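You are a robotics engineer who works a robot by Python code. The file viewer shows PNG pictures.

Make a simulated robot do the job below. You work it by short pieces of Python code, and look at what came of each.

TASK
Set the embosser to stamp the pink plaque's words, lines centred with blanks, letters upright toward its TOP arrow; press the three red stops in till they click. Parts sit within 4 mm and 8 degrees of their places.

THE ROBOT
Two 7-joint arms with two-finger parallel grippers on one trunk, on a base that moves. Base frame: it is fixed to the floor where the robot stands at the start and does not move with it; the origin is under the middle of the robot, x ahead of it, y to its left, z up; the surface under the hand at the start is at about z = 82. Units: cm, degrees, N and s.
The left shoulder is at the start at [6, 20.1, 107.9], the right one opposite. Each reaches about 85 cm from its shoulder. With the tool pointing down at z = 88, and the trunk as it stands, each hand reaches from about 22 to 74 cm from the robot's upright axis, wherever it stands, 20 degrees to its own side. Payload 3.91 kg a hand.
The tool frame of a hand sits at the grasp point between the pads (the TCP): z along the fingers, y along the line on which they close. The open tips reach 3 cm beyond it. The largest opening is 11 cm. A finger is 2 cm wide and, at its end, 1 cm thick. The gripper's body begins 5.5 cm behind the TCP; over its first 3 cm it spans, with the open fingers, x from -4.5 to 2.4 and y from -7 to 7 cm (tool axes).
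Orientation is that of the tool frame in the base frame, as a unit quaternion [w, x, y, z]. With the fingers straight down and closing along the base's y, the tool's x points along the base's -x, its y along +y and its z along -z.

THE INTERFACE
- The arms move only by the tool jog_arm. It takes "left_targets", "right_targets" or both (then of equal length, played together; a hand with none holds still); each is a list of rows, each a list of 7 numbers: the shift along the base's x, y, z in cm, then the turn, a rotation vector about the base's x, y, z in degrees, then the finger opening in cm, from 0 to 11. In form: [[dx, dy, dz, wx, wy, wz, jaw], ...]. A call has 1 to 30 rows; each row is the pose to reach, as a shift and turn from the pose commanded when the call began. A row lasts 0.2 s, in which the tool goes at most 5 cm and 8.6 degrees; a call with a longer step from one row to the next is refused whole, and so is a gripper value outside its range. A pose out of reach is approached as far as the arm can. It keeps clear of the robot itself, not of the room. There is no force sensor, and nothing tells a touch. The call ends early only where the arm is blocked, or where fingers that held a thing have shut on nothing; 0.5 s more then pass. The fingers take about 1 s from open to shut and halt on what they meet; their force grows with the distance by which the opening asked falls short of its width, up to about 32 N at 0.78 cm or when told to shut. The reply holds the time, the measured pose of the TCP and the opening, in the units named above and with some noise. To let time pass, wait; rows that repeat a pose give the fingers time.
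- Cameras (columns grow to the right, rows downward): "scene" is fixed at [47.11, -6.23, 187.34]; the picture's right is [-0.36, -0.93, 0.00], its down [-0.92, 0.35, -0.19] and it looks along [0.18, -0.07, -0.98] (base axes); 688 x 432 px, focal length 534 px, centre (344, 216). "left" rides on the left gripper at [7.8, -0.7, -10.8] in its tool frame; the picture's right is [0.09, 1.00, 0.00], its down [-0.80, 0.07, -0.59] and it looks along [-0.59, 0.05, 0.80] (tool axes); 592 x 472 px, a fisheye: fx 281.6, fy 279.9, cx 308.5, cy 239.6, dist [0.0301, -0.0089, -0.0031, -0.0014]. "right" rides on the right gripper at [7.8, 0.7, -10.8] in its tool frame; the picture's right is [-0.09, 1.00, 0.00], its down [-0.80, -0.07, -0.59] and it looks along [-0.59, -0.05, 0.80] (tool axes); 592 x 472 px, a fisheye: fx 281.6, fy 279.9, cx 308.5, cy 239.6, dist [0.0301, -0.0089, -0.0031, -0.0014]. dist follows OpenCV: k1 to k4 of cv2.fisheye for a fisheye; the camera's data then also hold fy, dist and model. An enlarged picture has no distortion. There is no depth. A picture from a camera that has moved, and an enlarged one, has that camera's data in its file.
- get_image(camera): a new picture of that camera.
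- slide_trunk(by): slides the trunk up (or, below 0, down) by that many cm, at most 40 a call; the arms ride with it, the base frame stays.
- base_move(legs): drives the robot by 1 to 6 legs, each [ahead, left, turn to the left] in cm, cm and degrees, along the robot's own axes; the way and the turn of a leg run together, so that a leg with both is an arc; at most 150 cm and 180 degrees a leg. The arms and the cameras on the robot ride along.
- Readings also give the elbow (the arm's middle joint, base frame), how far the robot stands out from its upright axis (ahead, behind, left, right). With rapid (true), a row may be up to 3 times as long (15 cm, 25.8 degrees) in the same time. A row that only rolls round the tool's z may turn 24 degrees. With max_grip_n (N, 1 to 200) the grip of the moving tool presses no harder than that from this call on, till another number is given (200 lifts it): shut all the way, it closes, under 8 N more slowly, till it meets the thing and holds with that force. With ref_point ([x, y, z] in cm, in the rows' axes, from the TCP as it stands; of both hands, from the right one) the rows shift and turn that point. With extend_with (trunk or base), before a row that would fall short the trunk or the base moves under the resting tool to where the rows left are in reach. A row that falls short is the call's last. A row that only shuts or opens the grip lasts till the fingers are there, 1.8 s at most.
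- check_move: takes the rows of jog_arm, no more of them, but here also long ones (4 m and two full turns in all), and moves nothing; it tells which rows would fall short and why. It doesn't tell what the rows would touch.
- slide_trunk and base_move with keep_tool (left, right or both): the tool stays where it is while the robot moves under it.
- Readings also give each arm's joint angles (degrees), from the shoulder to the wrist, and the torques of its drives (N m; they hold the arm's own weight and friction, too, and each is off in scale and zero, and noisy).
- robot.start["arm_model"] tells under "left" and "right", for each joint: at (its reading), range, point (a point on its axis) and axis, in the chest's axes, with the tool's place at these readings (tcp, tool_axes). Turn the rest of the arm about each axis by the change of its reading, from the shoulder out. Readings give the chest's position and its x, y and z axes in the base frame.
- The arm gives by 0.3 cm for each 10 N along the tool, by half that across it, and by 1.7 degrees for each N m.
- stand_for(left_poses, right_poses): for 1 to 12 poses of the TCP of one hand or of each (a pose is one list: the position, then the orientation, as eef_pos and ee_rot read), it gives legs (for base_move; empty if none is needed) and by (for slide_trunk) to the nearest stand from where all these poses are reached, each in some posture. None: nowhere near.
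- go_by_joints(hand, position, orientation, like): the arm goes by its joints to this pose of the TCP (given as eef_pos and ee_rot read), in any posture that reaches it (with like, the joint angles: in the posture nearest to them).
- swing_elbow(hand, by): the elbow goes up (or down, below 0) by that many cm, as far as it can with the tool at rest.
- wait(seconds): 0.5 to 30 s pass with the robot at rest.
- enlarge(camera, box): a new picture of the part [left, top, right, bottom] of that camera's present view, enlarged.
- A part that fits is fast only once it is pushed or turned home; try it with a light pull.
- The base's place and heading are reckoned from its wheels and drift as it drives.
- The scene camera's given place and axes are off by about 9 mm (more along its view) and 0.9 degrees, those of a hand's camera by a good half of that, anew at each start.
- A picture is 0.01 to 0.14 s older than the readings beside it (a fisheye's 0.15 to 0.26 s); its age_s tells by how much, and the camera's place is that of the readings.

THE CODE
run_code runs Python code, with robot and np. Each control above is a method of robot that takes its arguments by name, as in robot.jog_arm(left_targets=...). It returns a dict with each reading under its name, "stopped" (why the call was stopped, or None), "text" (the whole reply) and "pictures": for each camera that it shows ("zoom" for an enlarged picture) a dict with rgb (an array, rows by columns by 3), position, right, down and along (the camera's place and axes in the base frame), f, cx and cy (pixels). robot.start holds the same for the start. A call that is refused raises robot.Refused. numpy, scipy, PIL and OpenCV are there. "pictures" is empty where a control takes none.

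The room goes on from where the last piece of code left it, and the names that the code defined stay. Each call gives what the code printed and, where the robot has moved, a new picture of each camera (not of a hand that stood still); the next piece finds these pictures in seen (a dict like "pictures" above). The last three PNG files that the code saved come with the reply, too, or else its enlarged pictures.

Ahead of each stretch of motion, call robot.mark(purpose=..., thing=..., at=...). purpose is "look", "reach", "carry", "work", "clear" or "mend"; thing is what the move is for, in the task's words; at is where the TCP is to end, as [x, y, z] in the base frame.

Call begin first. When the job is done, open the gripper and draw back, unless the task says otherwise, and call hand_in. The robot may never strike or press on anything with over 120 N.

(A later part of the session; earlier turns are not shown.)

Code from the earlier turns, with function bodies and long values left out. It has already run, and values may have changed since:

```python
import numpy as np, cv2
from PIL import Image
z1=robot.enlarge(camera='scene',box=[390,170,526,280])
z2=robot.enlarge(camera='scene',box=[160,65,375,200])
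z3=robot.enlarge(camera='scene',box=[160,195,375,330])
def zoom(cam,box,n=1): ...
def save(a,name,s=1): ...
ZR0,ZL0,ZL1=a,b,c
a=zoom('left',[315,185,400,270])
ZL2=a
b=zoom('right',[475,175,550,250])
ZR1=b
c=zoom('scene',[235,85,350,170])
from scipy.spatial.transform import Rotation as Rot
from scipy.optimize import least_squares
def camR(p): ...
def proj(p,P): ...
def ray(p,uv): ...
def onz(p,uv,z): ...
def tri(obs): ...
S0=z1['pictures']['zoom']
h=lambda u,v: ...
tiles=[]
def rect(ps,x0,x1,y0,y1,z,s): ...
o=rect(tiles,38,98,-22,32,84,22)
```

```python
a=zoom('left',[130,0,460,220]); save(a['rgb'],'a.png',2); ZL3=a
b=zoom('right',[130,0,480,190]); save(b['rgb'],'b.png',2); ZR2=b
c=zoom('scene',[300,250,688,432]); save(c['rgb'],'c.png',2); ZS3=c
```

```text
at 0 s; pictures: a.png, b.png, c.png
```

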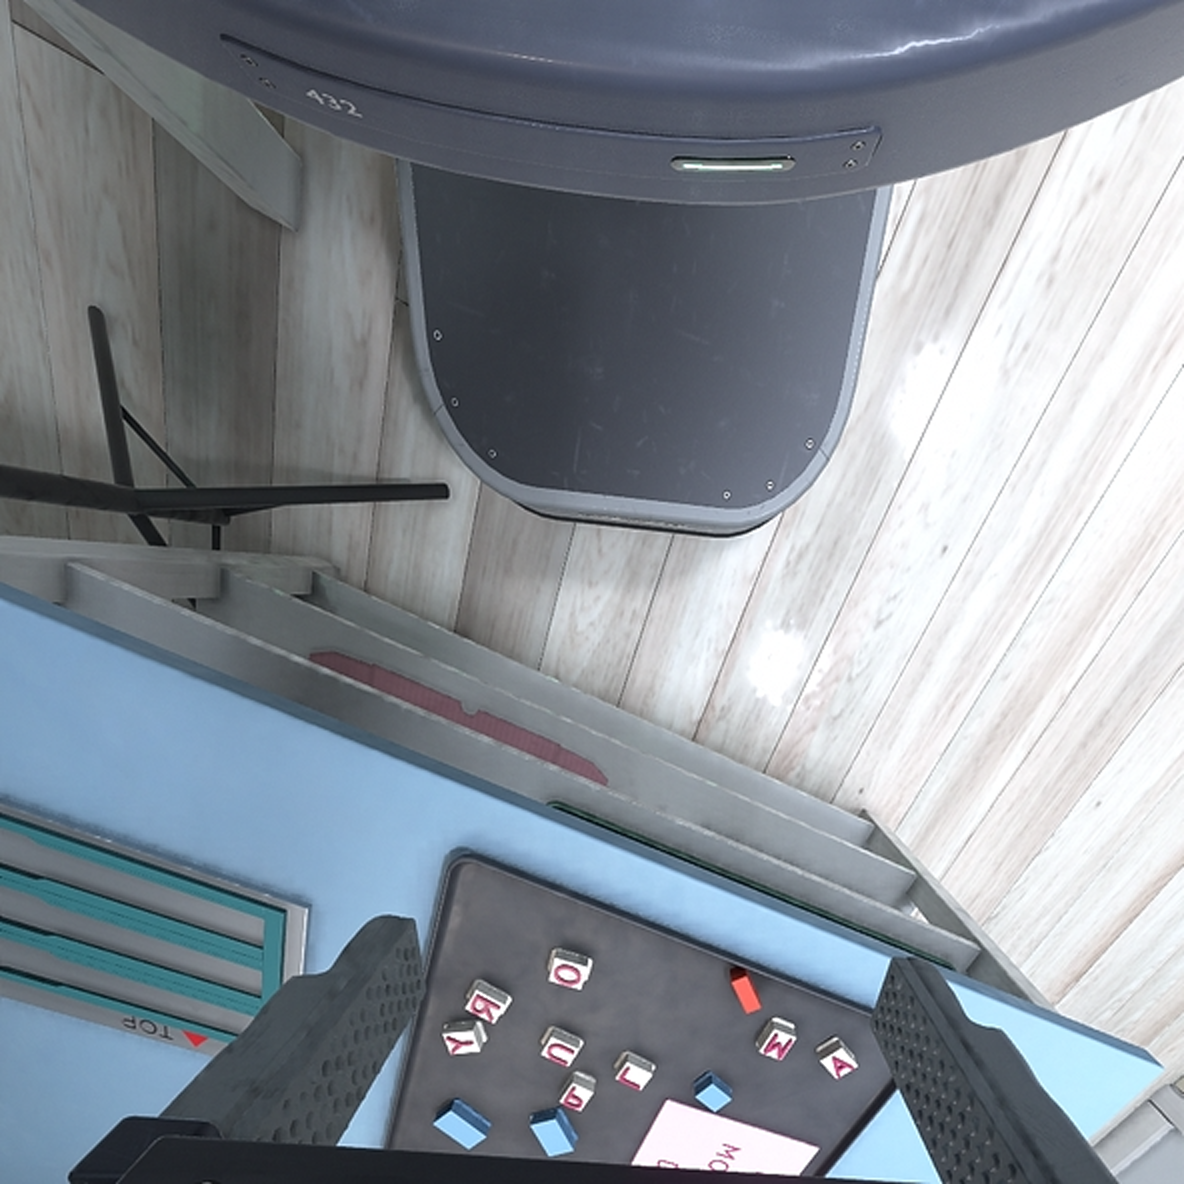

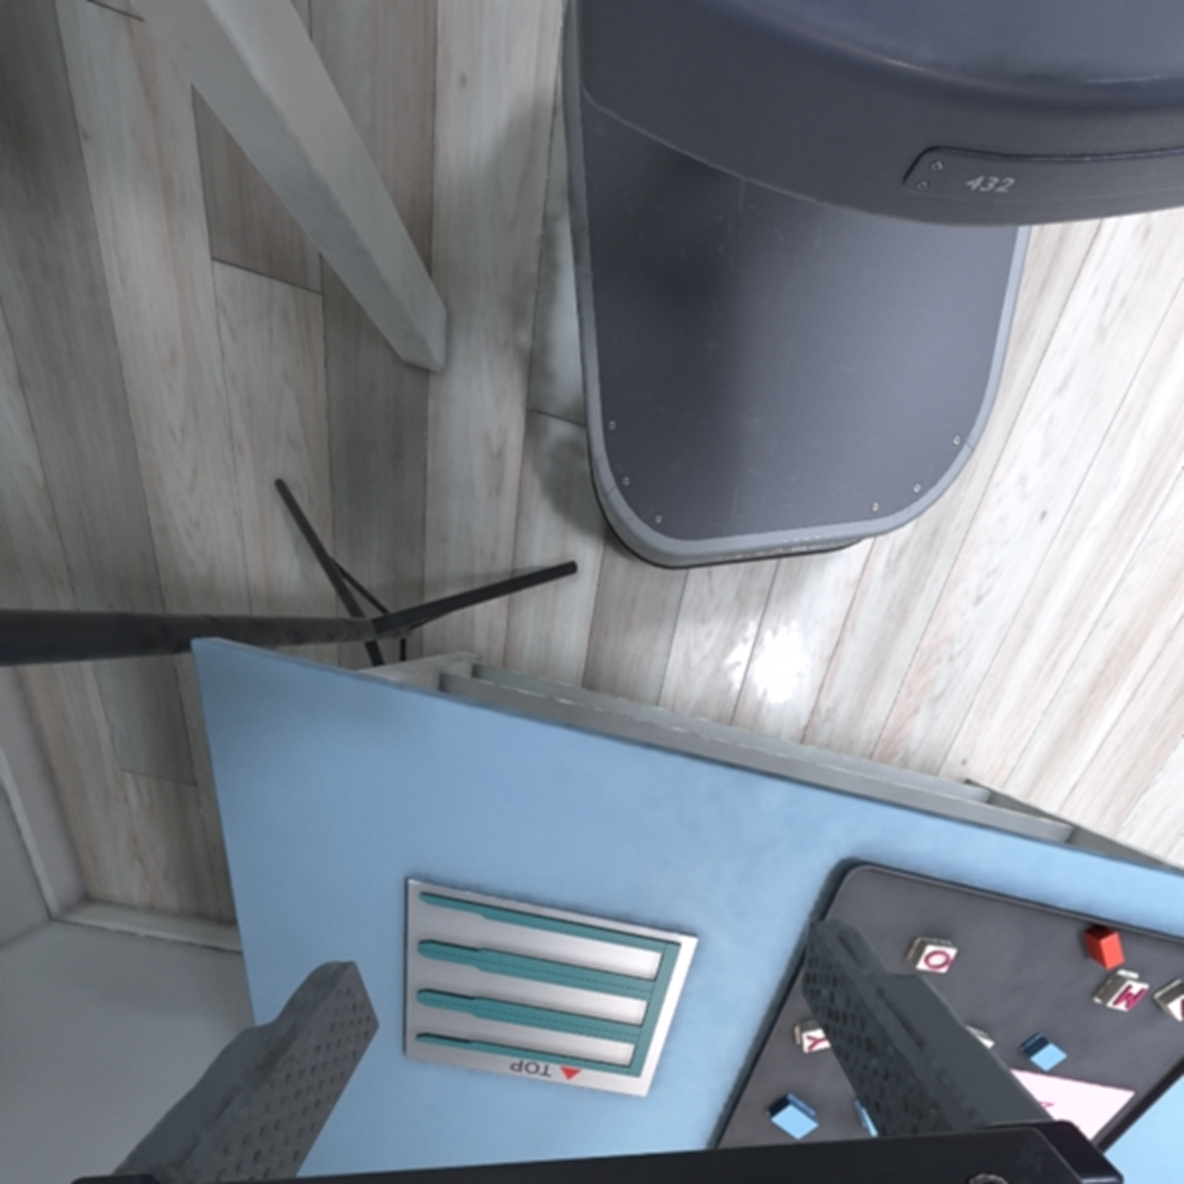

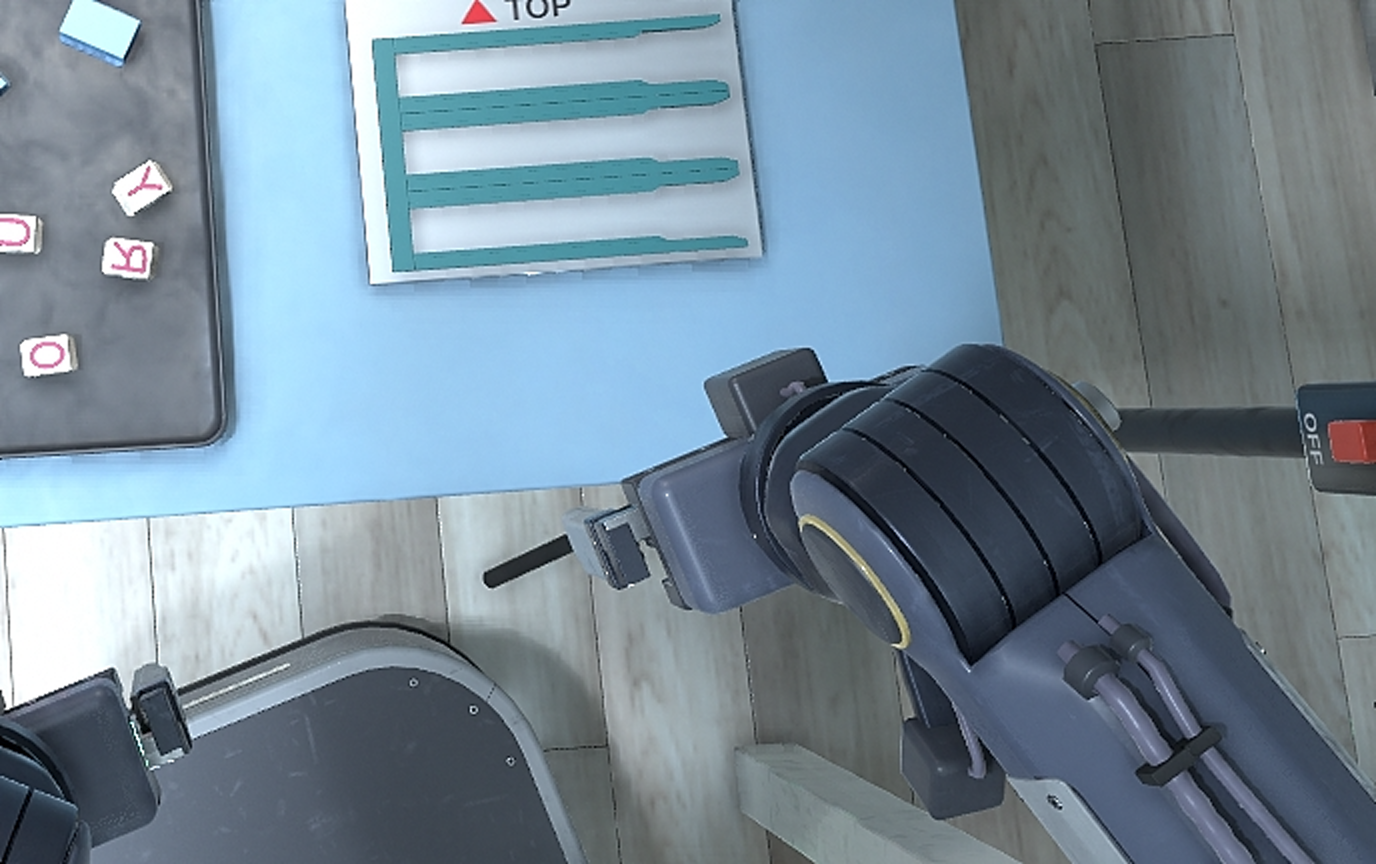

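```python
S2=z2['pictures']['zoom']; S3=z3['pictures']['zoom']; SC=robot.start['pictures']['scene']
pts={
'pl_nr':[('s',S0,(568,356)),('r',ZR0,h(113,245)),('l',ZL0,h(130,289))],
'pl_nl':[('s',S0,(135,387)),('r',ZR0,h(1100,441)),('l',ZL0,h(1077,611))],
'pl_fr':[('s',S0,(529,41)),('r',ZR0,h(104,847)),('l',ZL0,h(269,825))],
'pl_fl':[('s',S0,(105,70)),('r',ZR0,h(923,980))],
'w_n':[('s',S0,(159,373)),('r',ZR0,h(1043,465)),('l',ZL0,h(1018,623))],
'w_f':[('s',S0,(136,115)),('r',ZR0,h(903,916))],
'arrow':[('s',S0,(251,70)),('r',ZR0,h(659,926)),('l',ZL0,h(794,964))],
'st1':[('s',S3,(278,348)),('l',ZL2,h(421,488)),('r',ZR1,h(435,551))],
'st2':[('s',S3,(263,363)),('l',ZL2,h(501,455)),('r',ZR1,h(500,517))],
'bl':[('s',S3,(235,187)),('l',ZL2,h(231,1064)),('r',ZR1,h(185,965))],
'bl2':[('s',S3,(224,217)),('l',ZL2,h(331,989)),('r',ZR1,h(267,905))],
'scr1':[('s',ZS3,h(413,682)),('l',ZL3,h(492,454)),('r',ZR2,h(659,519))],
'scr2':[('s',ZS3,h(473,709)),('l',ZL3,h(454,401)),('r',ZR2,h(626,481))],
'scr3':[('s',ZS3,h(510,761)),('l',ZL3,h(437,335)),('r',ZR2,h(612,425))],
'scl1':[('l',ZL3,h(727,495)),('r',ZR2,h(875,506))],
'scl2':[('l',ZL3,h(770,484)),('r',ZR2,h(917,488))],
'scl3':[('l',ZL3,h(810,443)),('r',ZR2,h(956,440))],
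'tripod':[('s',ZS3,h(486,580)),('l',ZL3,h(448,491)),('r',ZR2,h(576,567))],
'post':[('s',ZS3,h(738,748)),('l',ZL3,h(297,230)),('r',ZR2,h(441,371))],
'legR':[('l',ZL3,h(338,564)),('r',ZR2,h(476,654))],
'legL':[('l',ZL3,h(864,809)),('r',ZR2,h(966,779))],
}
def adj(p,d):
    q=dict(p); Rm=Rot.from_rotvec(np.radians(d[3:])).as_matrix(); M=camR(p)@Rm.T
    q['right'],q['down'],q['along']=M; q['position']=p['position']+d[:3]; return q
names=list(pts); X0=np.array([tri([(p,uv) for _,p,uv in pts[n]])[0] for n in names])
def res(x):
    D={'s':x[:6],'l':x[6:12],'r':x[12:18]}; X=dict(zip(names,x[18:].reshape(-1,3))); r=[]
    for n in names:
        for c,p,uv in pts[n]: r+=list((proj(adj(p,D[c]),X[n])[0]-uv)/1.0)
    r+=list(x[:3]/.9)+list(x[3:6]/.7)+list(x[6:9]/.35)+list(x[9:12]/.35)+list(x[12:15]/.35)+list(x[15:18]/.35)
    for g in (['pl_nr','pl_nl','pl_fr','pl_fl','arrow'],['scr1','scr2','scr3','scl1','scl2','scl3']):
        zs=np.array([X[n][2] for n in g]); r+=list((zs-zs.mean())/.03)
    return np.array(r)
sol=least_squares(res,np.r_[np.zeros(18),X0.ravel()],loss='soft_l1')
print(sol.x[:18].reshape(3,6),np.sqrt(np.mean(sol.fun**2)))
for n,X in zip(names,sol.x[18:].reshape(-1,3)): print(n,X)
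D0={'s':sol.x[:6],'l':sol.x[6:12],'r':sol.x[12:18]}
print(onz(adj(SC,D0['s']),[(69,353),(300,338),(470,326),(581,290),(545,16),(73,49)],81))
print(onz(adj(SC,D0['s']),[(203,96),(236,115),(208,134),(265,99),(322,99),(200,299)],83))
print(onz(adj(ZL3,D0['l']),[h(560,521),h(640,531),h(720,537)],5))
print(onz(adj(ZR2,D0['r']),[h(600,505),h(630,545),h(670,568),h(780,558)],5))
```

```text
[[-0.709  0.271  1.174  0.931  0.99  -0.16 ]
 [-0.124 -0.275  0.097 -0.433 -0.437 -0.047]
 [ 0.246  0.205 -0.246  0.113  0.143 -0.01 ]] 0.525776453142477
pl_nr [ 43.081 -39.684  83.311]
pl_nl [ 49.468 -18.92   83.312]
pl_fr [ 58.529 -44.498  83.305]
pl_fl [ 65.002 -23.691  83.302]
w_n [ 49.661 -20.245  83.905]
w_f [ 62.182 -24.134  83.921]
arrow [ 62.325 -30.627  83.319]
st1 [54.202 12.28  84.774]
st2 [53.604 13.195 84.792]
bl [64.26  11.305 84.431]
bl2 [62.796 12.519 84.375]
scr1 [ 19.579 -16.735  25.718]
scr2 [ 15.751 -20.562  25.717]
scr3 [ 10.911 -21.81   25.717]
scl1 [20.788 10.16  25.717]
scl2 [19.501 14.96  25.717]
scl3 [15.721 18.723 25.717]
tripod [ 21.741 -28.475   1.606]
post [ -1.507 -45.063  -0.61 ]
legR [ 31.714 -47.875  -2.526]
legL [60.581 44.367 -1.434]
[[ 58.053  48.518  81.   ]
 [ 44.357   5.145  81.   ]
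 [ 34.433 -26.895  81.   ]
 [ 32.922 -50.217  81.   ]
 [ 89.205 -68.389  81.   ]
 [119.496  29.774  81.   ]]
[[ 98.006   6.658  83.   ]
 [ 91.554   1.595  83.   ]
 [ 89.779   8.34   83.   ]
 [ 92.652  -5.2    83.   ]
 [ 88.315 -16.273  83.   ]
 [ 58.449  20.609  83.   ]]
[[ 23.818 -11.931   5.   ]
 [ 23.936  -0.436   5.   ]
 [ 23.611  11.142   5.   ]]
[[ 15.151 -23.862   5.   ]
 [ 20.085 -19.704   5.   ]
 [ 23.381 -13.635   5.   ]
 [ 23.716   3.492   5.   ]]
at 0 s; pictures: none, as the robot has not moved
```

```python
r=robot.get_image(camera='right'); print(r.keys(), r['text'])
for i in range(4):
    p=robot.get_image(camera='right')['pictures']['right']; print(p['position'],p['along'])
a=zoom('right',[110,180,230,300]); save(a['rgb'],'a.png',2); FZ0=a
b=zoom('right',[380,165,500,285]); save(b['rgb'],'b.png',2); FZ1=b
c=zoom('scene',[395,180,520,272]); save(c['rgb'],'c.png',2); SF=c
```

```text
dict_keys(['stopped', 'text', 'taken', 'pictures']) taken
[ 29.17 -24.21 125.41] [ 0.592 -0.052 -0.804]
[ 29.17 -24.21 125.41] [ 0.592 -0.052 -0.804]
[ 29.17 -24.21 125.41] [ 0.592 -0.052 -0.804]
[ 29.17 -24.21 125.41] [ 0.592 -0.052 -0.804]
at 0 s; pictures: a.png, b.png, c.png
```

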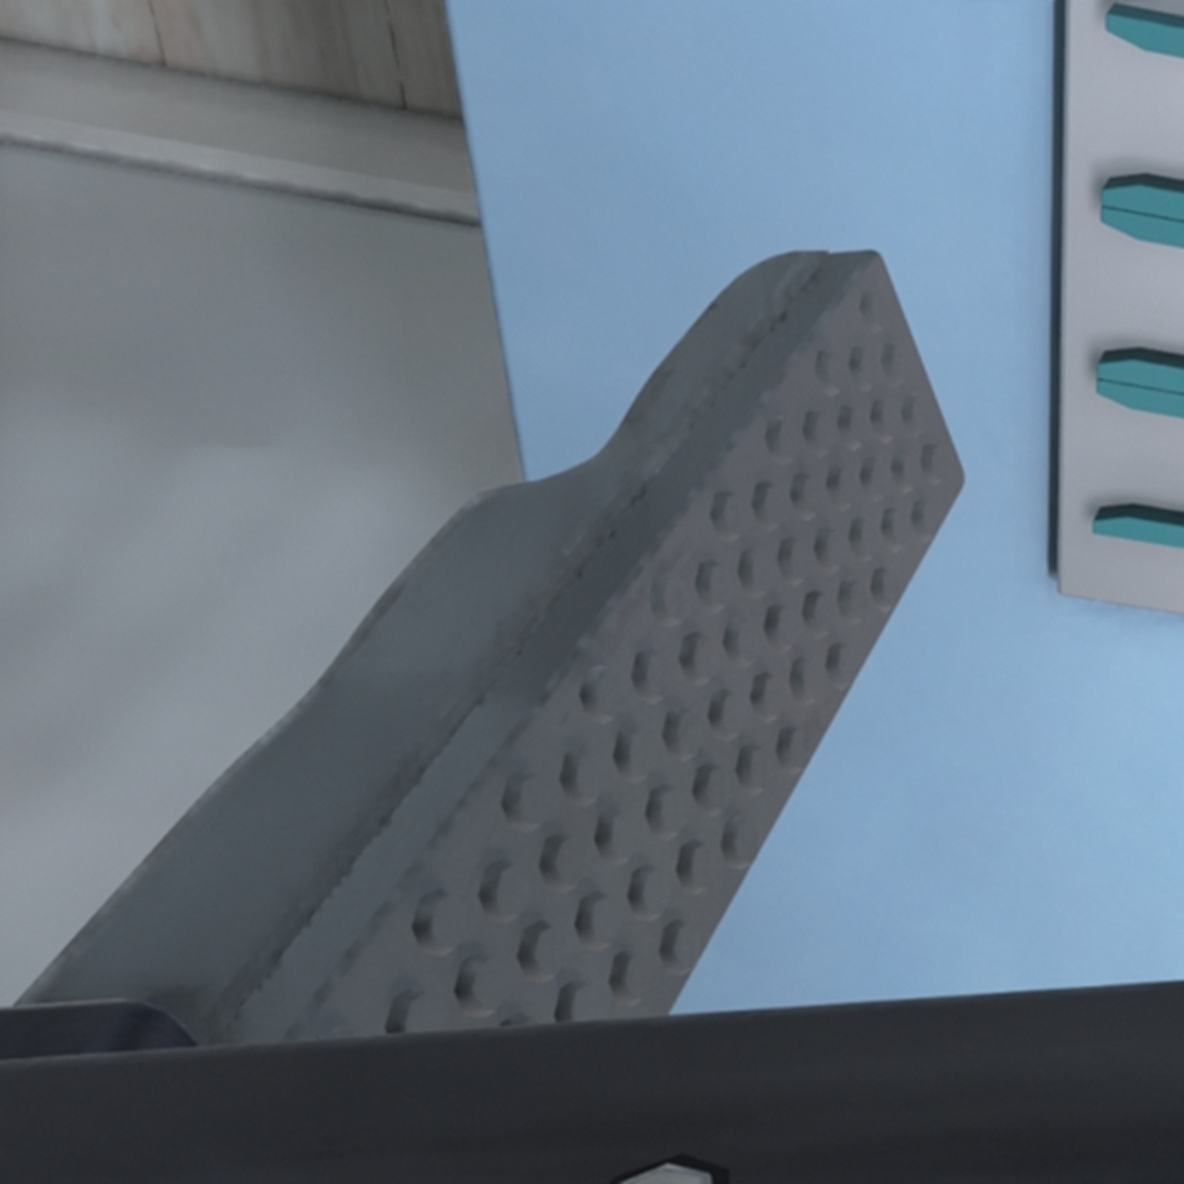

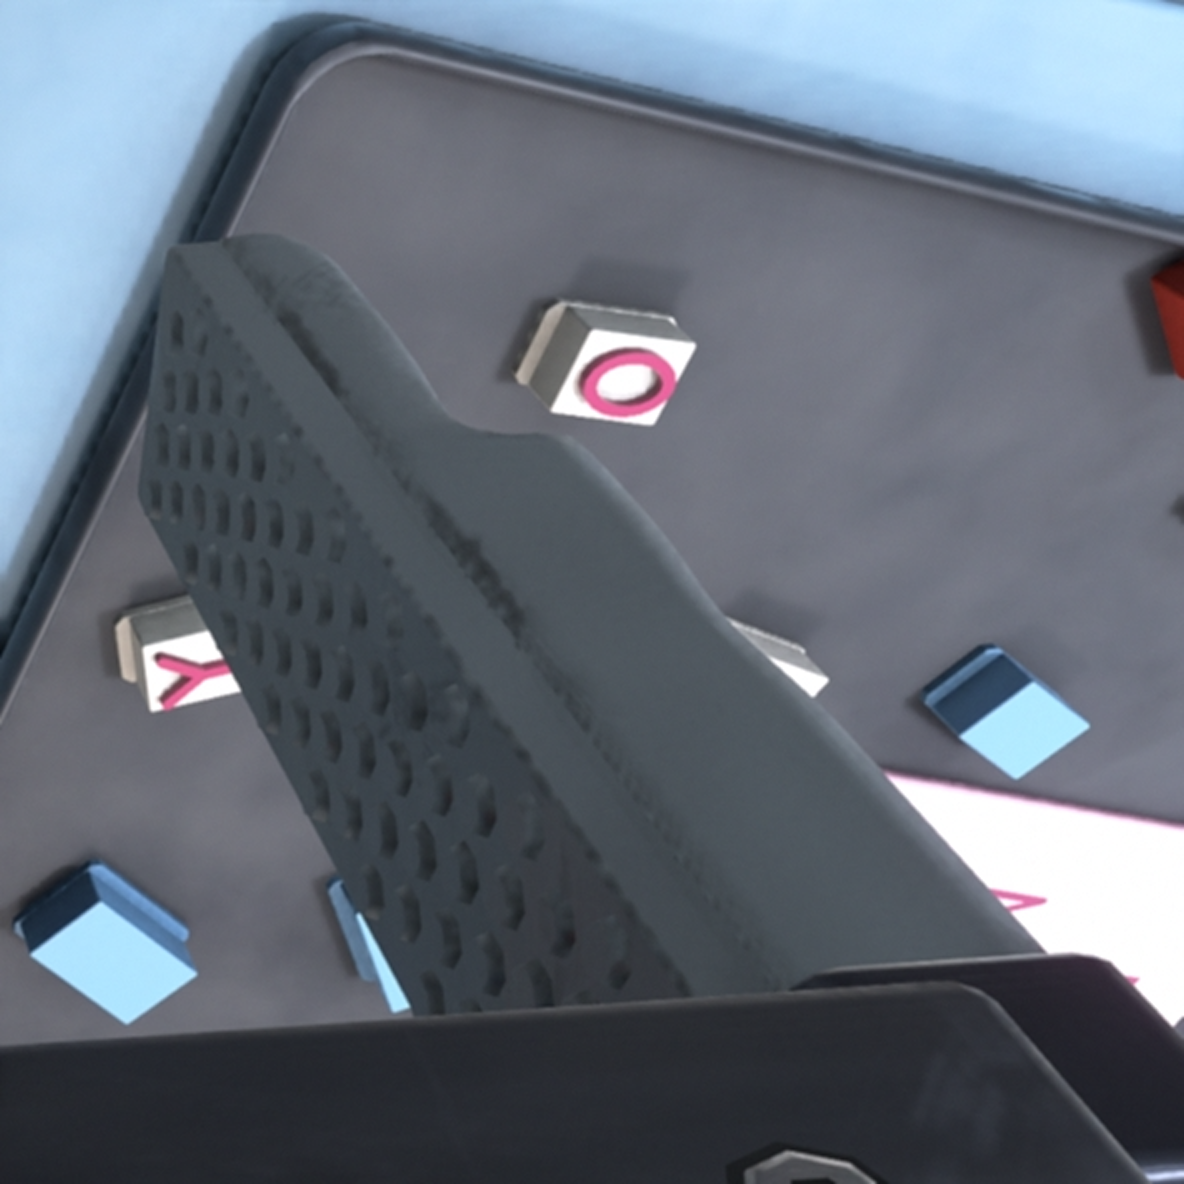

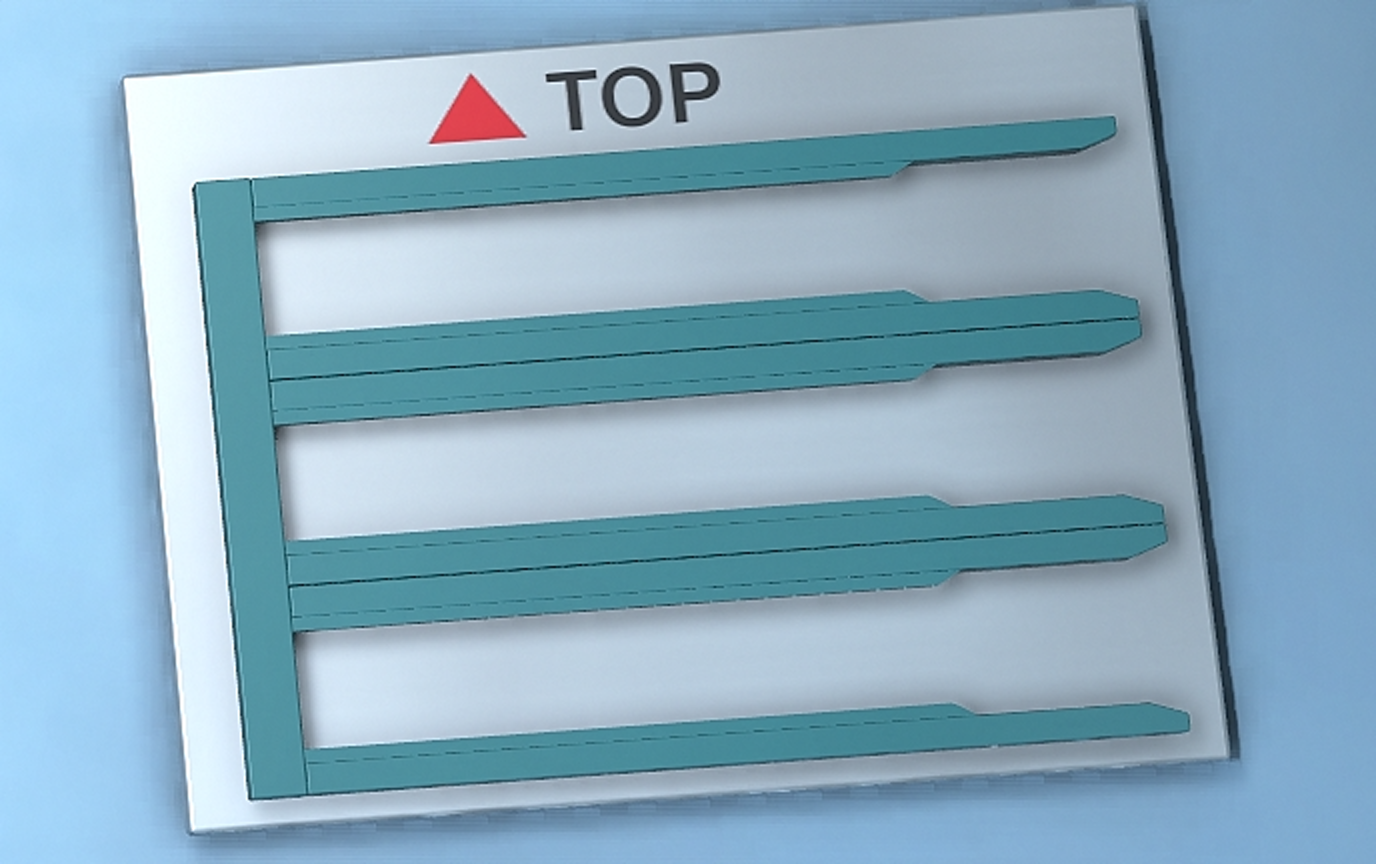

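```python
def Rq(q): return Rot.from_quat([q[1],q[2],q[3],q[0]]).as_matrix()
st=robot.start; last=st
Tp=np.array(st['right_eef_pos']); TR=Rq(st['right_ee_rot']); print(st['right_ee_rot'],Tp)
def totool(p,Tp,TR):
    q=dict(p); q['position']=TR.T@(p['position']-Tp)
    for k in ('right','down','along'): q[k]=TR.T@p[k]
    return q
f0=totool(FZ0,Tp,TR); f1=totool(FZ1,Tp,TR); print(f0['position'],camR(f0))
def onax(p,uv,ax,val):
    d=ray(p,uv); t=(val-p['position'][ax])/d[:,ax]; return p['position']+d*t[:,None]
print(onax(f0,[h(879,249),h(967,479),h(670,1014),h(545,700)],1,-5.5))
print(onax(f1,[h(170,246),h(139,492),h(412,1014),h(690,990)],1,5.5))
print(onax(f0,[h(879,249),h(829,251),h(790,252),h(740,277),h(660,367),h(600,455),h(525,483),h(470,502),h(320,680),h(18,1000)],0,1.0))
# frame
sf=adj(SF,D0['s'])
P=onz(sf,[h(*q) for q in [(249,799),(196,184),(307,795),(252,179),(1190,730),(1115,116)]],83.9)
e=P[5]-P[1]; e2=P[4]-P[0]; print(np.degrees(np.arctan2(e[1],e[0])),np.degrees(np.arctan2(e2[1],e2[0])))
o=(P[2]+P[3])/2; ex=(e+e2)/np.linalg.norm(e+e2); ey=np.cross([0,0,1],ex); print(o,ex,ey)
Q=onz(sf,[h(*q) for q in [(249,799),(196,184),(307,795),(252,179),(1190,730),(1115,116),(1116,132),(1077,149),(913,161),(891,176),(256,221),(266,336),(904,290),(928,302),(1098,290),(1138,300),(1142,335),(1103,352),(936,365),(914,379),(274,425),(285,541),(929,495),(953,507),(1124,494),(303,749),(955,703),(979,714),(1149,702),(1189,713)]],83.9)
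print(np.c_[(Q-o)@ex,(Q-o)@ey])
c=zoom('scene',[235,85,350,170]); c=adj(c,D0['s'])
for q,z in [([(625,236),(724,239),(718,351),(617,347)],84.4),([(330,126),(477,110),(482,159),(334,175)],84.8),([(980,311),(1078,297),(1094,409),(996,423)],84.4)]:
    Q=onz(c,[h(*k) for k in q],z); print(np.linalg.norm(Q-np.roll(Q,1,0),axis=1))
c=adj(ZL1,D0['l'])
for q,z in [([(92,939),(168,881),(322,995),(246,1050)],84.4),([(612,224),(757,264),(729,363),(589,324)],84.4),([(606,190),(622,180),(769,220),(780,238),(756,316),(585,266)],83.0)]:
    Q=onz(c,[h(*k) for k in q],z); print(np.linalg.norm(Q-np.roll(Q,1,0),axis=1),Q)
```

```text
[0.0, 0.001, 1.0, 0.0] [ 36.85 -25.01 114.58]
[  7.682   0.785 -10.83 ] [[-0.088  0.996 -0.001]
 [-0.801 -0.071 -0.594]
 [-0.592 -0.051  0.804]]
[[ 1.999 -5.5    1.238]
 [ 0.227 -5.5    1.238]
 [ 0.195 -5.5   -3.609]
 [ 1.989 -5.5   -3.285]]
[[ 0.852  5.5    3.77 ]
 [-1.248  5.5    3.799]
 [-1.233  5.5   -2.114]
 [ 0.988  5.5   -4.248]]
[[ 1.    -6.605  3.359]
 [ 1.    -7.006  3.395]
 [ 1.    -7.324  3.433]
 [ 1.    -7.567  3.074]
 [ 1.    -7.6    1.763]
 [ 1.    -7.497  0.624]
 [ 1.    -7.862  0.343]
 [ 1.    -8.133  0.162]
 [ 1.    -8.073 -1.637]
 [ 1.    -8.163 -4.031]]
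-106.97067207965338 -107.03395140469495
[ 55.545 -23.313  83.9  ] [-0.292 -0.956  0.   ] [ 0.956 -0.292  0.   ]
[[-1.255 -6.548]
 [-1.151  6.535]
 [-0.044 -6.554]
 [ 0.044  6.554]
 [18.401 -6.559]
 [18.454  6.545]
 [18.432  6.198]
 [17.563  5.894]
 [14.066  5.895]
 [13.564  5.606]
 [ 0.044  5.642]
 [ 0.021  3.161]
 [13.554  3.141]
 [14.029  2.847]
 [17.634  2.836]
 [18.449  2.56 ]
 [18.44   1.808]
 [17.577  1.507]
 [14.039  1.492]
 [13.543  1.229]
 [ 0.009  1.253]
 [ 0.006 -1.217]
 [13.57  -1.248]
 [14.041 -1.537]
 [17.645 -1.529]
 [-0.036 -5.594]
 [13.599 -5.639]
 [14.069 -5.904]
 [17.625 -5.915]
 [18.425 -6.205]]
[2.347 2.001 2.366 2.035]
[1.047 2.981 1.05  2.996]
[2.378 1.991 2.379 1.984]
[3.932 2.369 3.916 2.383] [[ 67.843 -12.312  84.4  ]
 [ 66.16  -10.646  84.4  ]
 [ 68.946  -7.893  84.4  ]
 [ 70.65   -9.559  84.4  ]]
[1.947 2.422 1.972 2.398] [[51.088 -1.863 84.4  ]
 [51.607  0.502 84.4  ]
 [53.531  0.067 84.4  ]
 [52.992 -2.27  84.4  ]]
[1.518 0.341 2.511 0.375 1.588 3.002] [[51.217 -2.163 83.   ]
 [51.008 -1.894 83.   ]
 [51.529  0.563 83.   ]
 [51.851  0.755 83.   ]
 [53.394  0.378 83.   ]
 [52.687 -2.54  83.   ]]
at 0 s; pictures: 036_zoom.png
```

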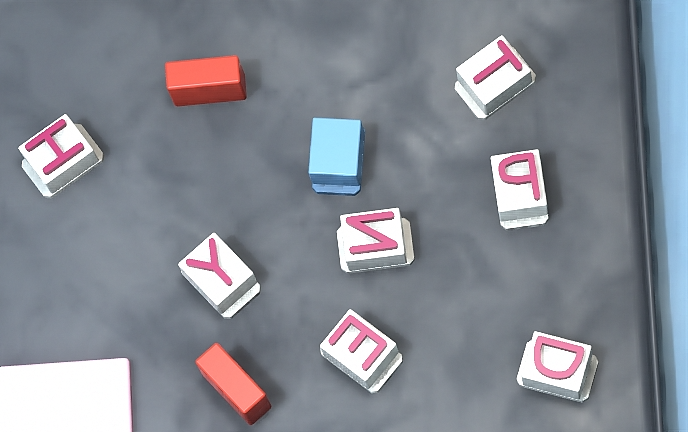

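```python
a=zoom('left',[130,165,230,265]); save(a['rgb'],'a.png',2); FL0=a
b=zoom('left',[385,180,485,280]); save(b['rgb'],'b.png',2); FL1=b
c=zoom('scene',[175,80,290,152]); save(c['rgb'],'c.png',2)
```

```text
at 0 s; pictures: a.png, b.png, c.png
```

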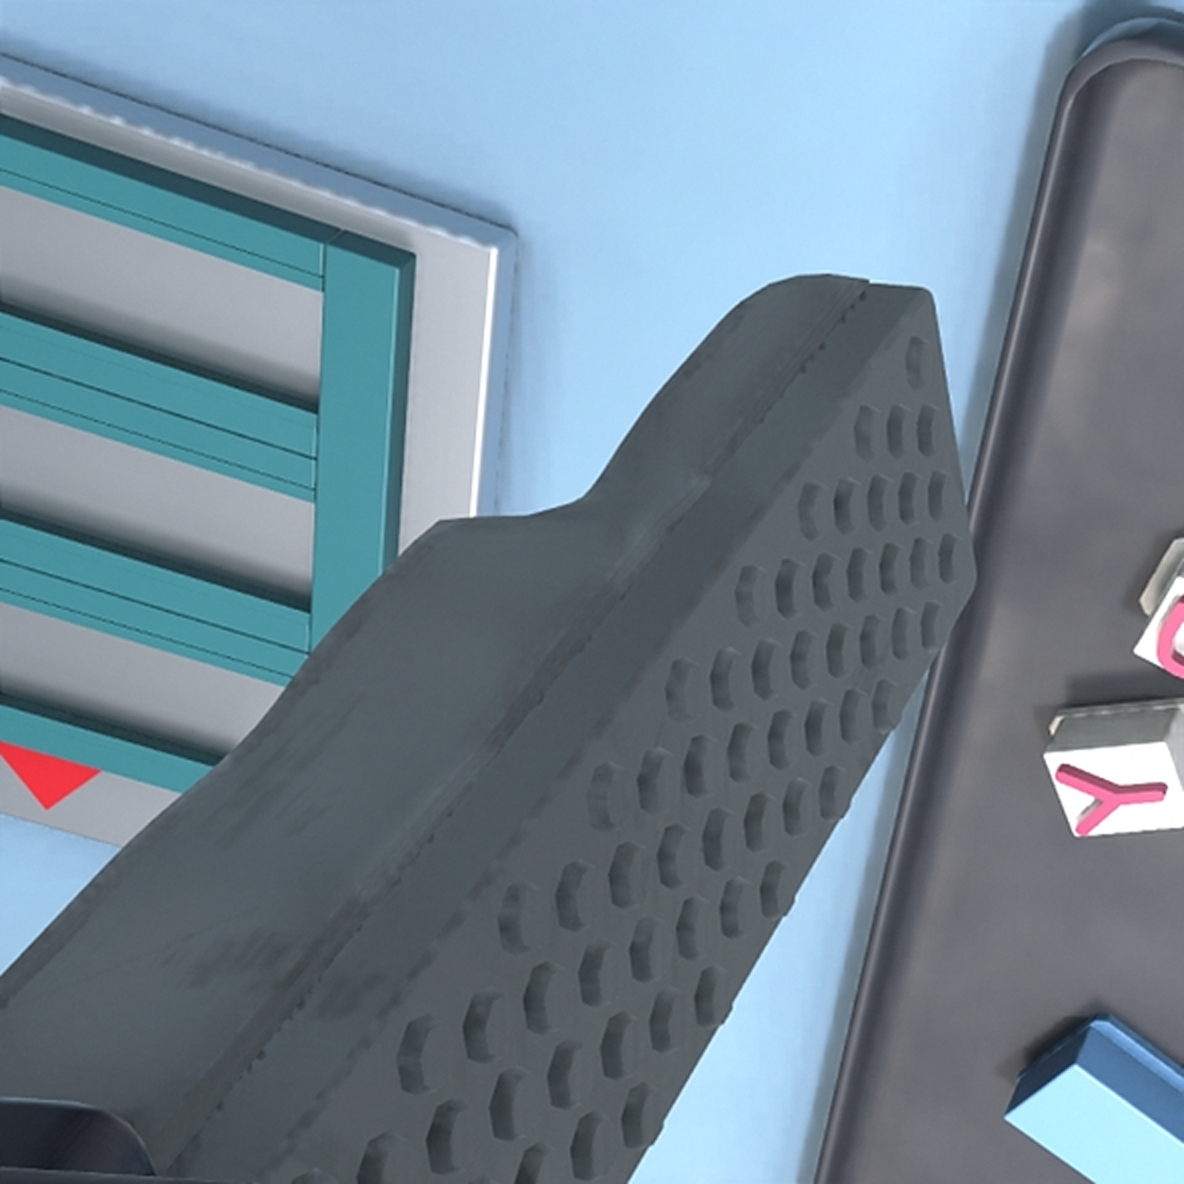

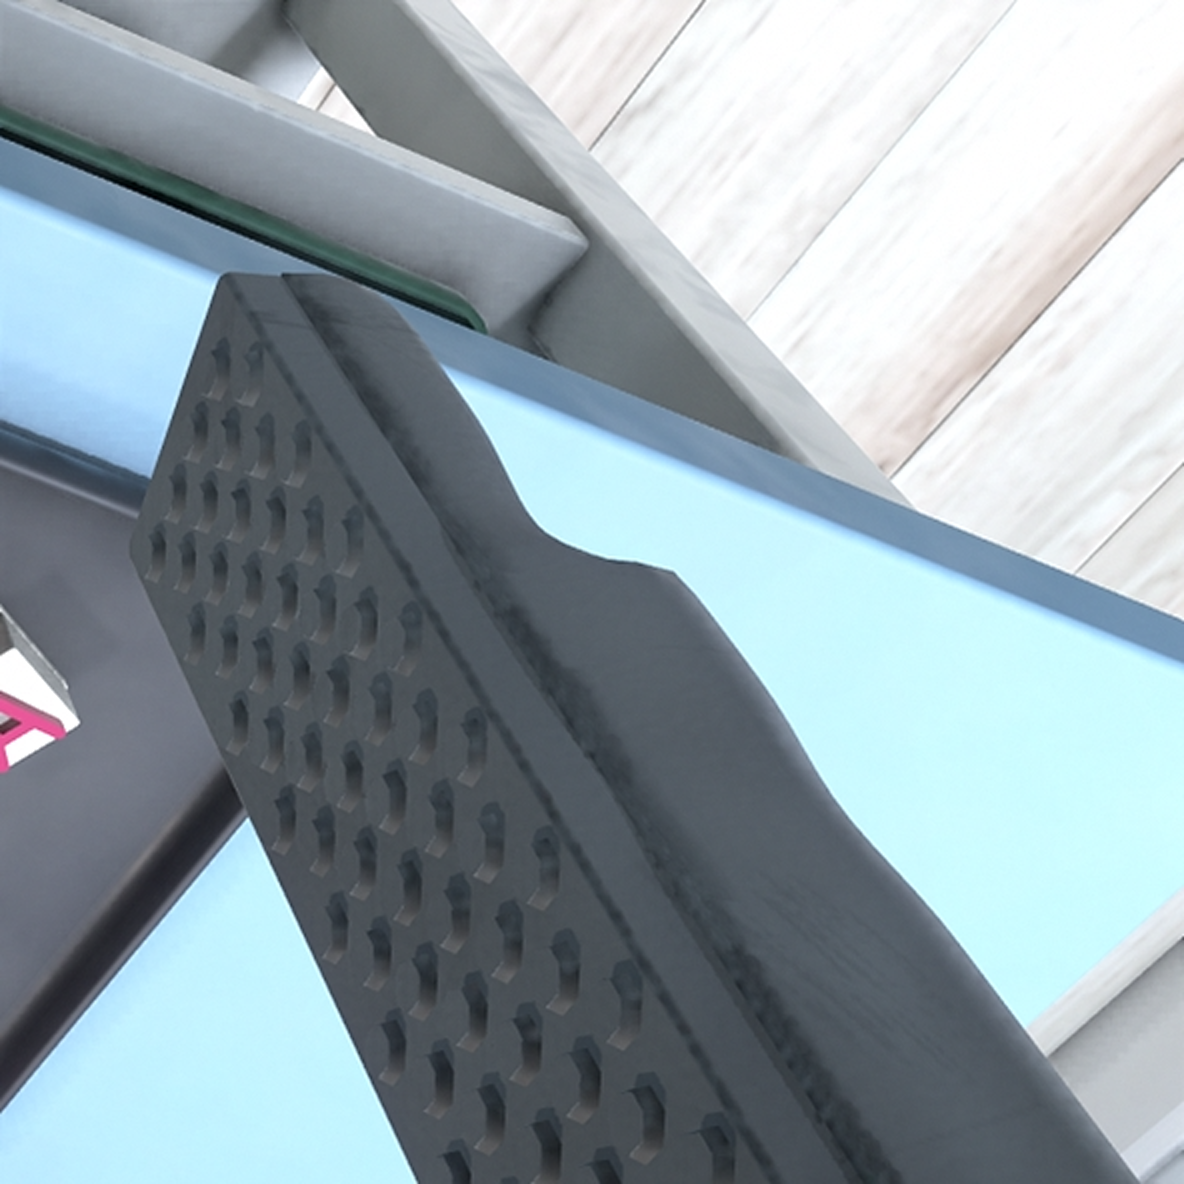

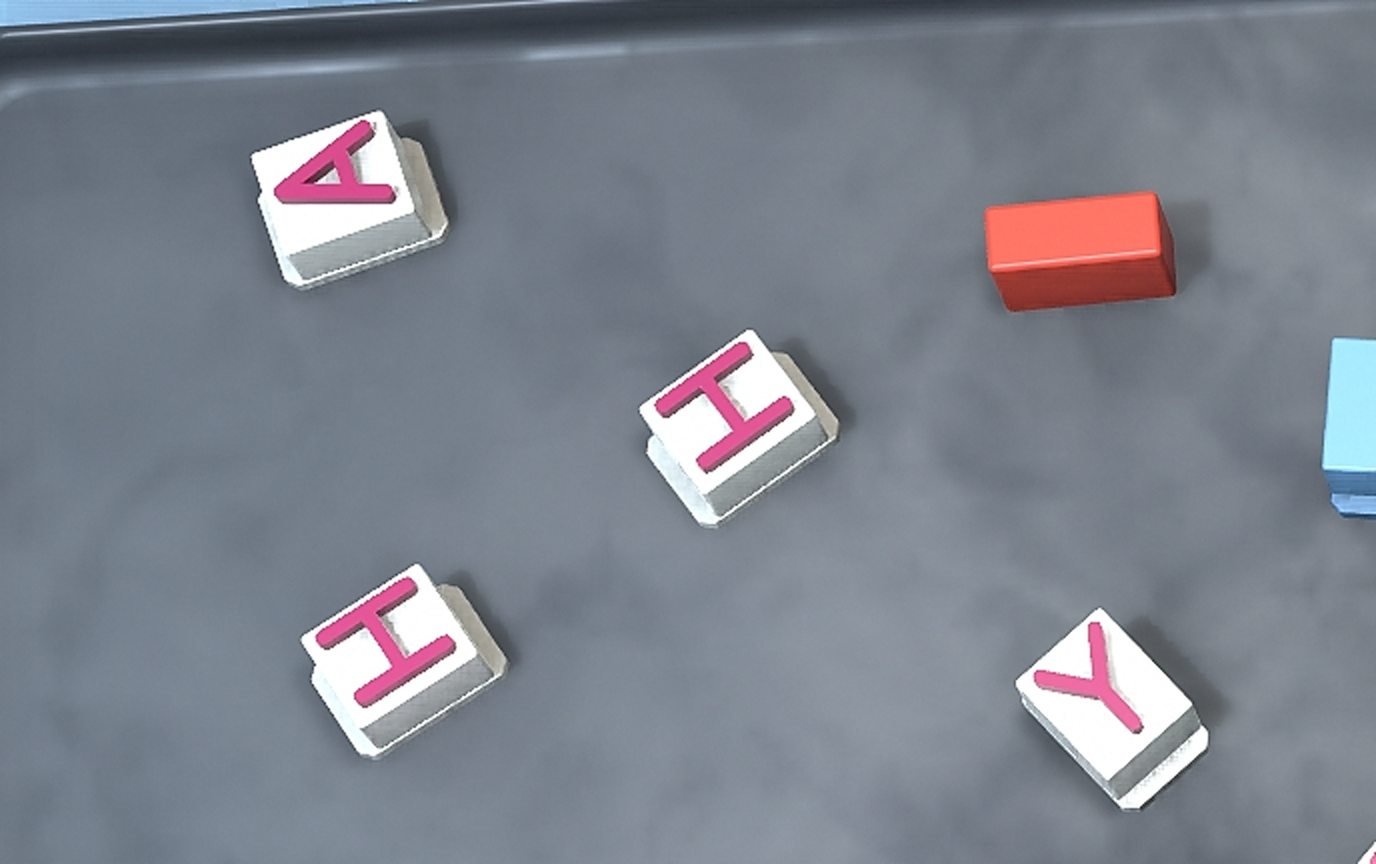

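```python
TpL=np.array(st['left_eef_pos']); TRL=Rq(st['left_ee_rot'])
fing={'r':[(FZ0,(879,247),1,-1),(FZ0,(967,479),-1,-1),(FZ1,(169,244),1,1),(FZ1,(138,493),-1,1)],
      'l':[(FL0,(931,286),1,-1),(FL0,(979,583),-1,-1),(FL1,(222,269),1,1),(FL1,(127,549),-1,1)]}
fedge={'r':[(FZ0,(670,1014),-1,-1),(FZ1,(412,1014),-1,1)],'l':[(FL0,(636,1180),-1,-1),(FL1,(416,1180),-1,1)]}
def res(x):
    D={'s':x[:6],'l':x[6:12],'r':x[12:18]}; fw,fz=x[18:20]; X=dict(zip(names,x[20:].reshape(-1,3))); r=[]
    for n in names:
        for c,p,uv in pts[n]: r+=list((proj(adj(p,D[c]),X[n])[0]-uv)/1.0)
    r+=list(x[:3]/1.0)+list(x[3:6]/.9)+list(x[6:18]/.5)
    for g in (['pl_nr','pl_nl','pl_fr','pl_fl','arrow'],['scr1','scr2','scr3','scl1','scl2','scl3']):
        zs=np.array([X[n][2] for n in g]); r+=list((zs-zs.mean())/.03)
    for a,b in (('scr1','scl2'),('scr2','scl3')): r+=[(X[a][0]-X[b][0])/.2,(X[a][1]+X[b][1])/.3]
    r+=[X['post'][2]/1.0,X['legR'][2]/1.5,X['legL'][2]/1.5,(fw-1)/.05,(fz-3)/.1]
    for c,T,R in (('r',Tp,TR),('l',TpL,TRL)):
        for p,uv,sx,sy in fing[c]: r+=list((proj(adj(p,D[c]),T+R@[sx*fw,sy*5.5,fz])[0]-h(*uv))/2.5)
        for p,uv,sx,sy in fedge[c]:
            a,b=proj(adj(p,D[c]),[T+R@[sx*fw,sy*5.5,fz],T+R@[sx*fw,sy*5.5,-3]]); d=(b-a)/np.linalg.norm(b-a); w=np.array(h(*uv))-a
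            r.append((d[0]*w[1]-d[1]*w[0])/3)
    return np.array(r)
sol=least_squares(res,np.r_[np.zeros(18),1,3,X0.ravel()],loss='soft_l1')
print(sol.x[:18].reshape(3,6),sol.x[18:20],np.sqrt(np.mean(sol.fun**2)),sol.fun[-29:])
for n,X in zip(names,sol.x[20:].reshape(-1,3)): print(n,X)
D0={'s':sol.x[:6],'l':sol.x[6:12],'r':sol.x[12:18]}
f0=totool(adj(FZ0,D0['r']),Tp,TR); print(f0['position'])
print(onax(f0,[h(879,249),h(829,251),h(790,252),h(740,277),h(660,367),h(600,455),h(525,483),h(470,502),h(320,680),h(18,1000)],0,1.0))
```

```text
[[-0.25   0.257  1.057  1.2    0.927 -0.304]
 [ 0.425  0.229 -0.286 -0.292 -0.481 -0.263]
 [ 0.628  0.424 -0.729  0.414  0.043 -0.145]] [0.962 2.973] 0.5252984789340915 [-0.029 -0.373 -0.235 -0.464 -0.275 -0.591 -0.14  -0.765 -0.267 -0.322  0.093 -0.079  0.015 -0.282 -0.594 -0.03   0.29   0.067  0.513  0.237  0.841
  0.161  0.416 -0.264 -0.572 -0.017 -0.224 -0.04  -0.085]
pl_nr [ 43.548 -39.311  82.666]
pl_nl [ 50.042 -18.503  82.674]
pl_fr [ 59.033 -44.184  82.664]
pl_fl [ 65.622 -23.334  82.663]
w_n [ 50.225 -19.834  83.285]
w_f [ 62.774 -23.773  83.322]
arrow [ 62.91  -30.293  82.681]
st1 [54.851 12.802 84.364]
st2 [54.253 13.72  84.39 ]
bl [64.933 11.792 84.027]
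bl2 [63.464 13.013 83.979]
scr1 [ 20.132 -15.938  25.183]
scr2 [ 16.301 -19.756  25.183]
scr3 [ 11.444 -21.011  25.183]
scl1 [21.414 10.974 25.183]
scl2 [20.138 15.826 25.182]
scl3 [16.348 19.617 25.182]
tripod [ 22.323 -27.573   1.327]
post [ -0.77  -43.903  -0.275]
legR [ 32.185 -46.367  -0.886]
legL [61.022 44.53  -0.21 ]
[  7.054   1.209 -10.101]
[[ 1.    -5.437  2.865]
 [ 1.    -5.803  2.902]
 [ 1.    -6.093  2.941]
 [ 1.    -6.317  2.616]
 [ 1.    -6.355  1.421]
 [ 1.    -6.267  0.382]
 [ 1.    -6.603  0.13 ]
 [ 1.    -6.851 -0.032]
 [ 1.    -6.806 -1.672]
 [ 1.    -6.902 -3.851]]
at 0 s; pictures: none, as the robot has not moved
```

```python
from scipy import ndimage as ndi
def Rz(a): 
    a=np.radians(a); return np.array([[np.cos(a),-np.sin(a),0],[np.sin(a),np.cos(a),0],[0,0,1]])
def find_line(img,a,b,w,inside=None,wts=None,maxs=0.12,t0=.1,t1=.9):
    L=np.linalg.norm(b-a)
    if L<6: return None
    d=(b-a)/L; n=np.array([-d[1],d[0]])
    if inside is not None and (inside-a)@n<0: n=-n
    N=int(np.clip(L*.6,10,60)); t=np.linspace(t0,t1,N); P=a+np.outer(t,b-a)
    H,W=img.shape[:2]; m=(P[:,0]>w+2)&(P[:,0]<W-w-3)&(P[:,1]>w+2)&(P[:,1]<H-w-3)
    if m.sum()<8: return None
    P=P[m]; N=len(P); L2=np.linalg.norm(P[-1]-P[0])
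    o=np.arange(-w-4,w+4.01,.5); Q=P[:,None]+o[None,:,None]*n
    I=np.stack([ndi.map_coordinates(img[...,k].astype(np.float32),[Q[...,1],Q[...,0]],order=1,mode='nearest') for k in range(3)],-1)
    G=ndi.gaussian_filter1d(I,1.6,axis=1,order=1)*2
    G=np.linalg.norm(G,axis=2)/1.73 if wts is None else np.maximum(G@np.array(wts,float),0)
    S=np.sqrt(G); s=np.linspace(-.5,.5,N); best=(-1,)
    k0=np.arange(8,len(o)-8)
    for sl in np.arange(-int(maxs*L2*2)-1,int(maxs*L2*2)+2):
        idx=np.clip(k0[None]+np.round(sl*s).astype(int)[:,None],0,len(o)-1)
        sc=np.take_along_axis(S,idx,1).mean(0)*(1-.25*(o[k0]/w)**2); j=sc.argmax()
        if sc[j]>best[0]: best=(sc[j],idx[:,j])
    idx=np.clip(best[1][:,None]+np.arange(-3,4),0,len(o)-1); g=np.take_along_axis(G,idx,1); q=g.max(1)
    g=np.maximum(g-.5*q[:,None],0)+1e-6; off=(g*o[idx]).sum(1)/g.sum(1)
    ww=np.minimum(q,np.median(q))+1e-3; w2=ww.copy()
    for it in range(4):
        c=np.polyfit(s,off,1,w=w2); e=off-np.polyval(c,s); w2=ww/(1+(e/.4)**2)
    return np.array([P[0]+n*np.polyval(c,-.5),P[-1]+n*np.polyval(c,.5)]),np.median(q)
# part frame: x = letter's up (across the channel), y = along the line
KIND={'L':(1.2,1.0,84.0,(.3,.4,.3)),'b':(1.2,1.0,84.0,(.3,.4,.3)),'B':(1.2,2.0,84.0,(.3,.4,.3)),'s':(1.5,.53,84.38,(.8,.1,.1))}
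def corners(kind,pose,z=None):
    a,b,z0,_=KIND[kind]; z=z0 if z is None else z
    return np.array([[a,b,0],[-a,b,0],[-a,-b,0],[a,-b,0]])@Rz(pose[2]).T+[pose[0],pose[1],z]
def ldist(p,A,B,uv):
    a,b=proj(p,[A,B]); d=(b-a)/np.linalg.norm(b-a); w=uv-a; return d[0]*w[:,1]-d[1]*w[:,0]
def fit_part(p,kind,pose,ws=(.3,.12,.06),z=None):
    pose=np.array(pose,float)
    for wcm in ws:
        C=corners(kind,pose,z); uv=proj(p,C); sc=p['f']/np.linalg.norm(C.mean(0)-p['position']); obs=[]
        for i in range(4):
            r=find_line(p['rgb'],uv[i],uv[(i+1)%4],max(2,round(wcm*sc)),uv.mean(0),KIND[kind][3],maxs=min(.2,wcm*.7))
            if r is not None and r[1]>1.5: obs.append((i,r[0],r[1]))
        p0=pose.copy()
        def f(x):
            C=corners(kind,x,z); return np.concatenate([ldist(p,C[i],C[(i+1)%4],u)/sc/.02 for i,u,q in obs]+[(x-p0)/[2,2,50]])
        s=least_squares(f,pose,loss='soft_l1',f_scale=2); pose=s.x
    return pose,obs,s.fun[:-3]*.02
def draw(p,polys,s=2,col=(0,255,0),im=None,closed=True):
    if im is None: im=cv2.resize(p['rgb'],None,fx=s,fy=s,interpolation=cv2.INTER_CUBIC)
    for C in polys:
        uv=(proj(p,C)+.5)*s-.5; cv2.polylines(im,[np.round(uv*16).astype(np.int32)],closed,col,1,cv2.LINE_AA,4)
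    return im
# rough: pixel in the rectified mosaic, up direction
rough={'H1':('L',563,138,101),'H2':('L',712,95,103),'s1':('s',858,76,76),'b1':('b',945,183,-22),'T':('L',1098,167,-73),'Y1':('L',805,253,20),'N':('L',946,272,80),'P1':('L',1086,271,-12),
's2':('s',784,352,17),'E':('L',899,364,30),'D':('L',1054,440,55),'S':('L',774,463,36),'B1':('B',794,595,110),'B2':('B',967,599,135),'P2':('L',752,702,-22),'b2':('b',506,725,52),'L':('L',650,760,65),'U':('L',779,801,67),
'Y2':('L',944,804,-78),'R':('L',899,880,-117),'O':('L',766,953,85),'A2':('L',305,822,-133),'M':('L',416,852,-17),'s3':('s',484,946,26)}
PT={}
for n,(k,c,r,a) in rough.items():
    uv=proj(SC,[98-r/22,32-c/22,84])[0]; PT[n]=[k,uv,a]
PT['A1']=['L',np.array([203.3,95.3]),85]
SCO={}; ims=[]; PS={}
for n,(k,uv,a) in PT.items():
    z=zoom('scene',[uv[0]-57,uv[1]-36,uv[0]+58,uv[1]+36]); p=adj(z,D0['s'])
    X=onz(adj(SC,D0['s']),uv,KIND[k][2])[0]
    pose,obs,e=fit_part(p,k,[X[0],X[1],a],ws=(.2,.1,.06)); SCO[n]=(z,obs); PS[n]=pose
    print(n,pose,len(obs),np.abs(e).max().round(3))
    C=corners(k,pose); im=draw(p,[C,np.array([(C[0]+C[3])/2,(C[0]+C[3])-C.mean(0)])]); c=(proj(p,C.mean(0))[0]*2).astype(int); ims.append(im[c[1]-130:c[1]+130,c[0]-130:c[0]+130])
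save(np.vstack([np.hstack(ims[i*5:i*5+5]) for i in range(5)]),'a.png')
```

```text
H1 [ 90.059   8.661 102.856] 4 0.012
H2 [ 91.889   1.885 105.951] 4 0.019
s1 [92.589 -4.758 74.281] 4 0.057
b1 [ 87.81   -8.657 -24.638] 4 0.03
T [ 88.5   -15.793 -73.436] 4 0.02
Y1 [84.763 -2.421 21.908] 4 0.017
N [83.807 -8.669 76.186] 4 0.103
P1 [ 83.736 -15.054 -12.791] 4 0.014
s2 [80.168 -1.448 21.836] 4 0.056
E [79.698 -6.629 30.78 ] 4 0.016
D [ 76.202 -13.694  53.421] 4 0.069
S [75.281 -0.899 36.879] 4 0.021
B1 [ 69.186  -1.754 112.997] 4 0.036
B2 [ 68.991  -9.666 134.646] 4 0.033
P2 [ 64.414   0.261 -26.343] 4 0.057
b2 [63.434 11.532 50.941] 4 0.028
L [61.782  4.916 63.644] 4 0.039
U [59.888 -0.935 65.036] 4 0.079
Y2 [ 59.635  -8.582 -78.638] 4 0.019
R [  56.256   -6.403 -119.384] 4 0.119
O [52.886 -0.288 76.593] 4 0.096
A2 [  59.026   20.905 -133.857] 4 0.016
M [ 57.672  15.726 -19.52 ] 4 0.04
s3 [53.261 12.541 30.622] 4 0.061
A1 [98.331  6.887 87.942] 4 0.12
at 0 s; pictures: a.png
```

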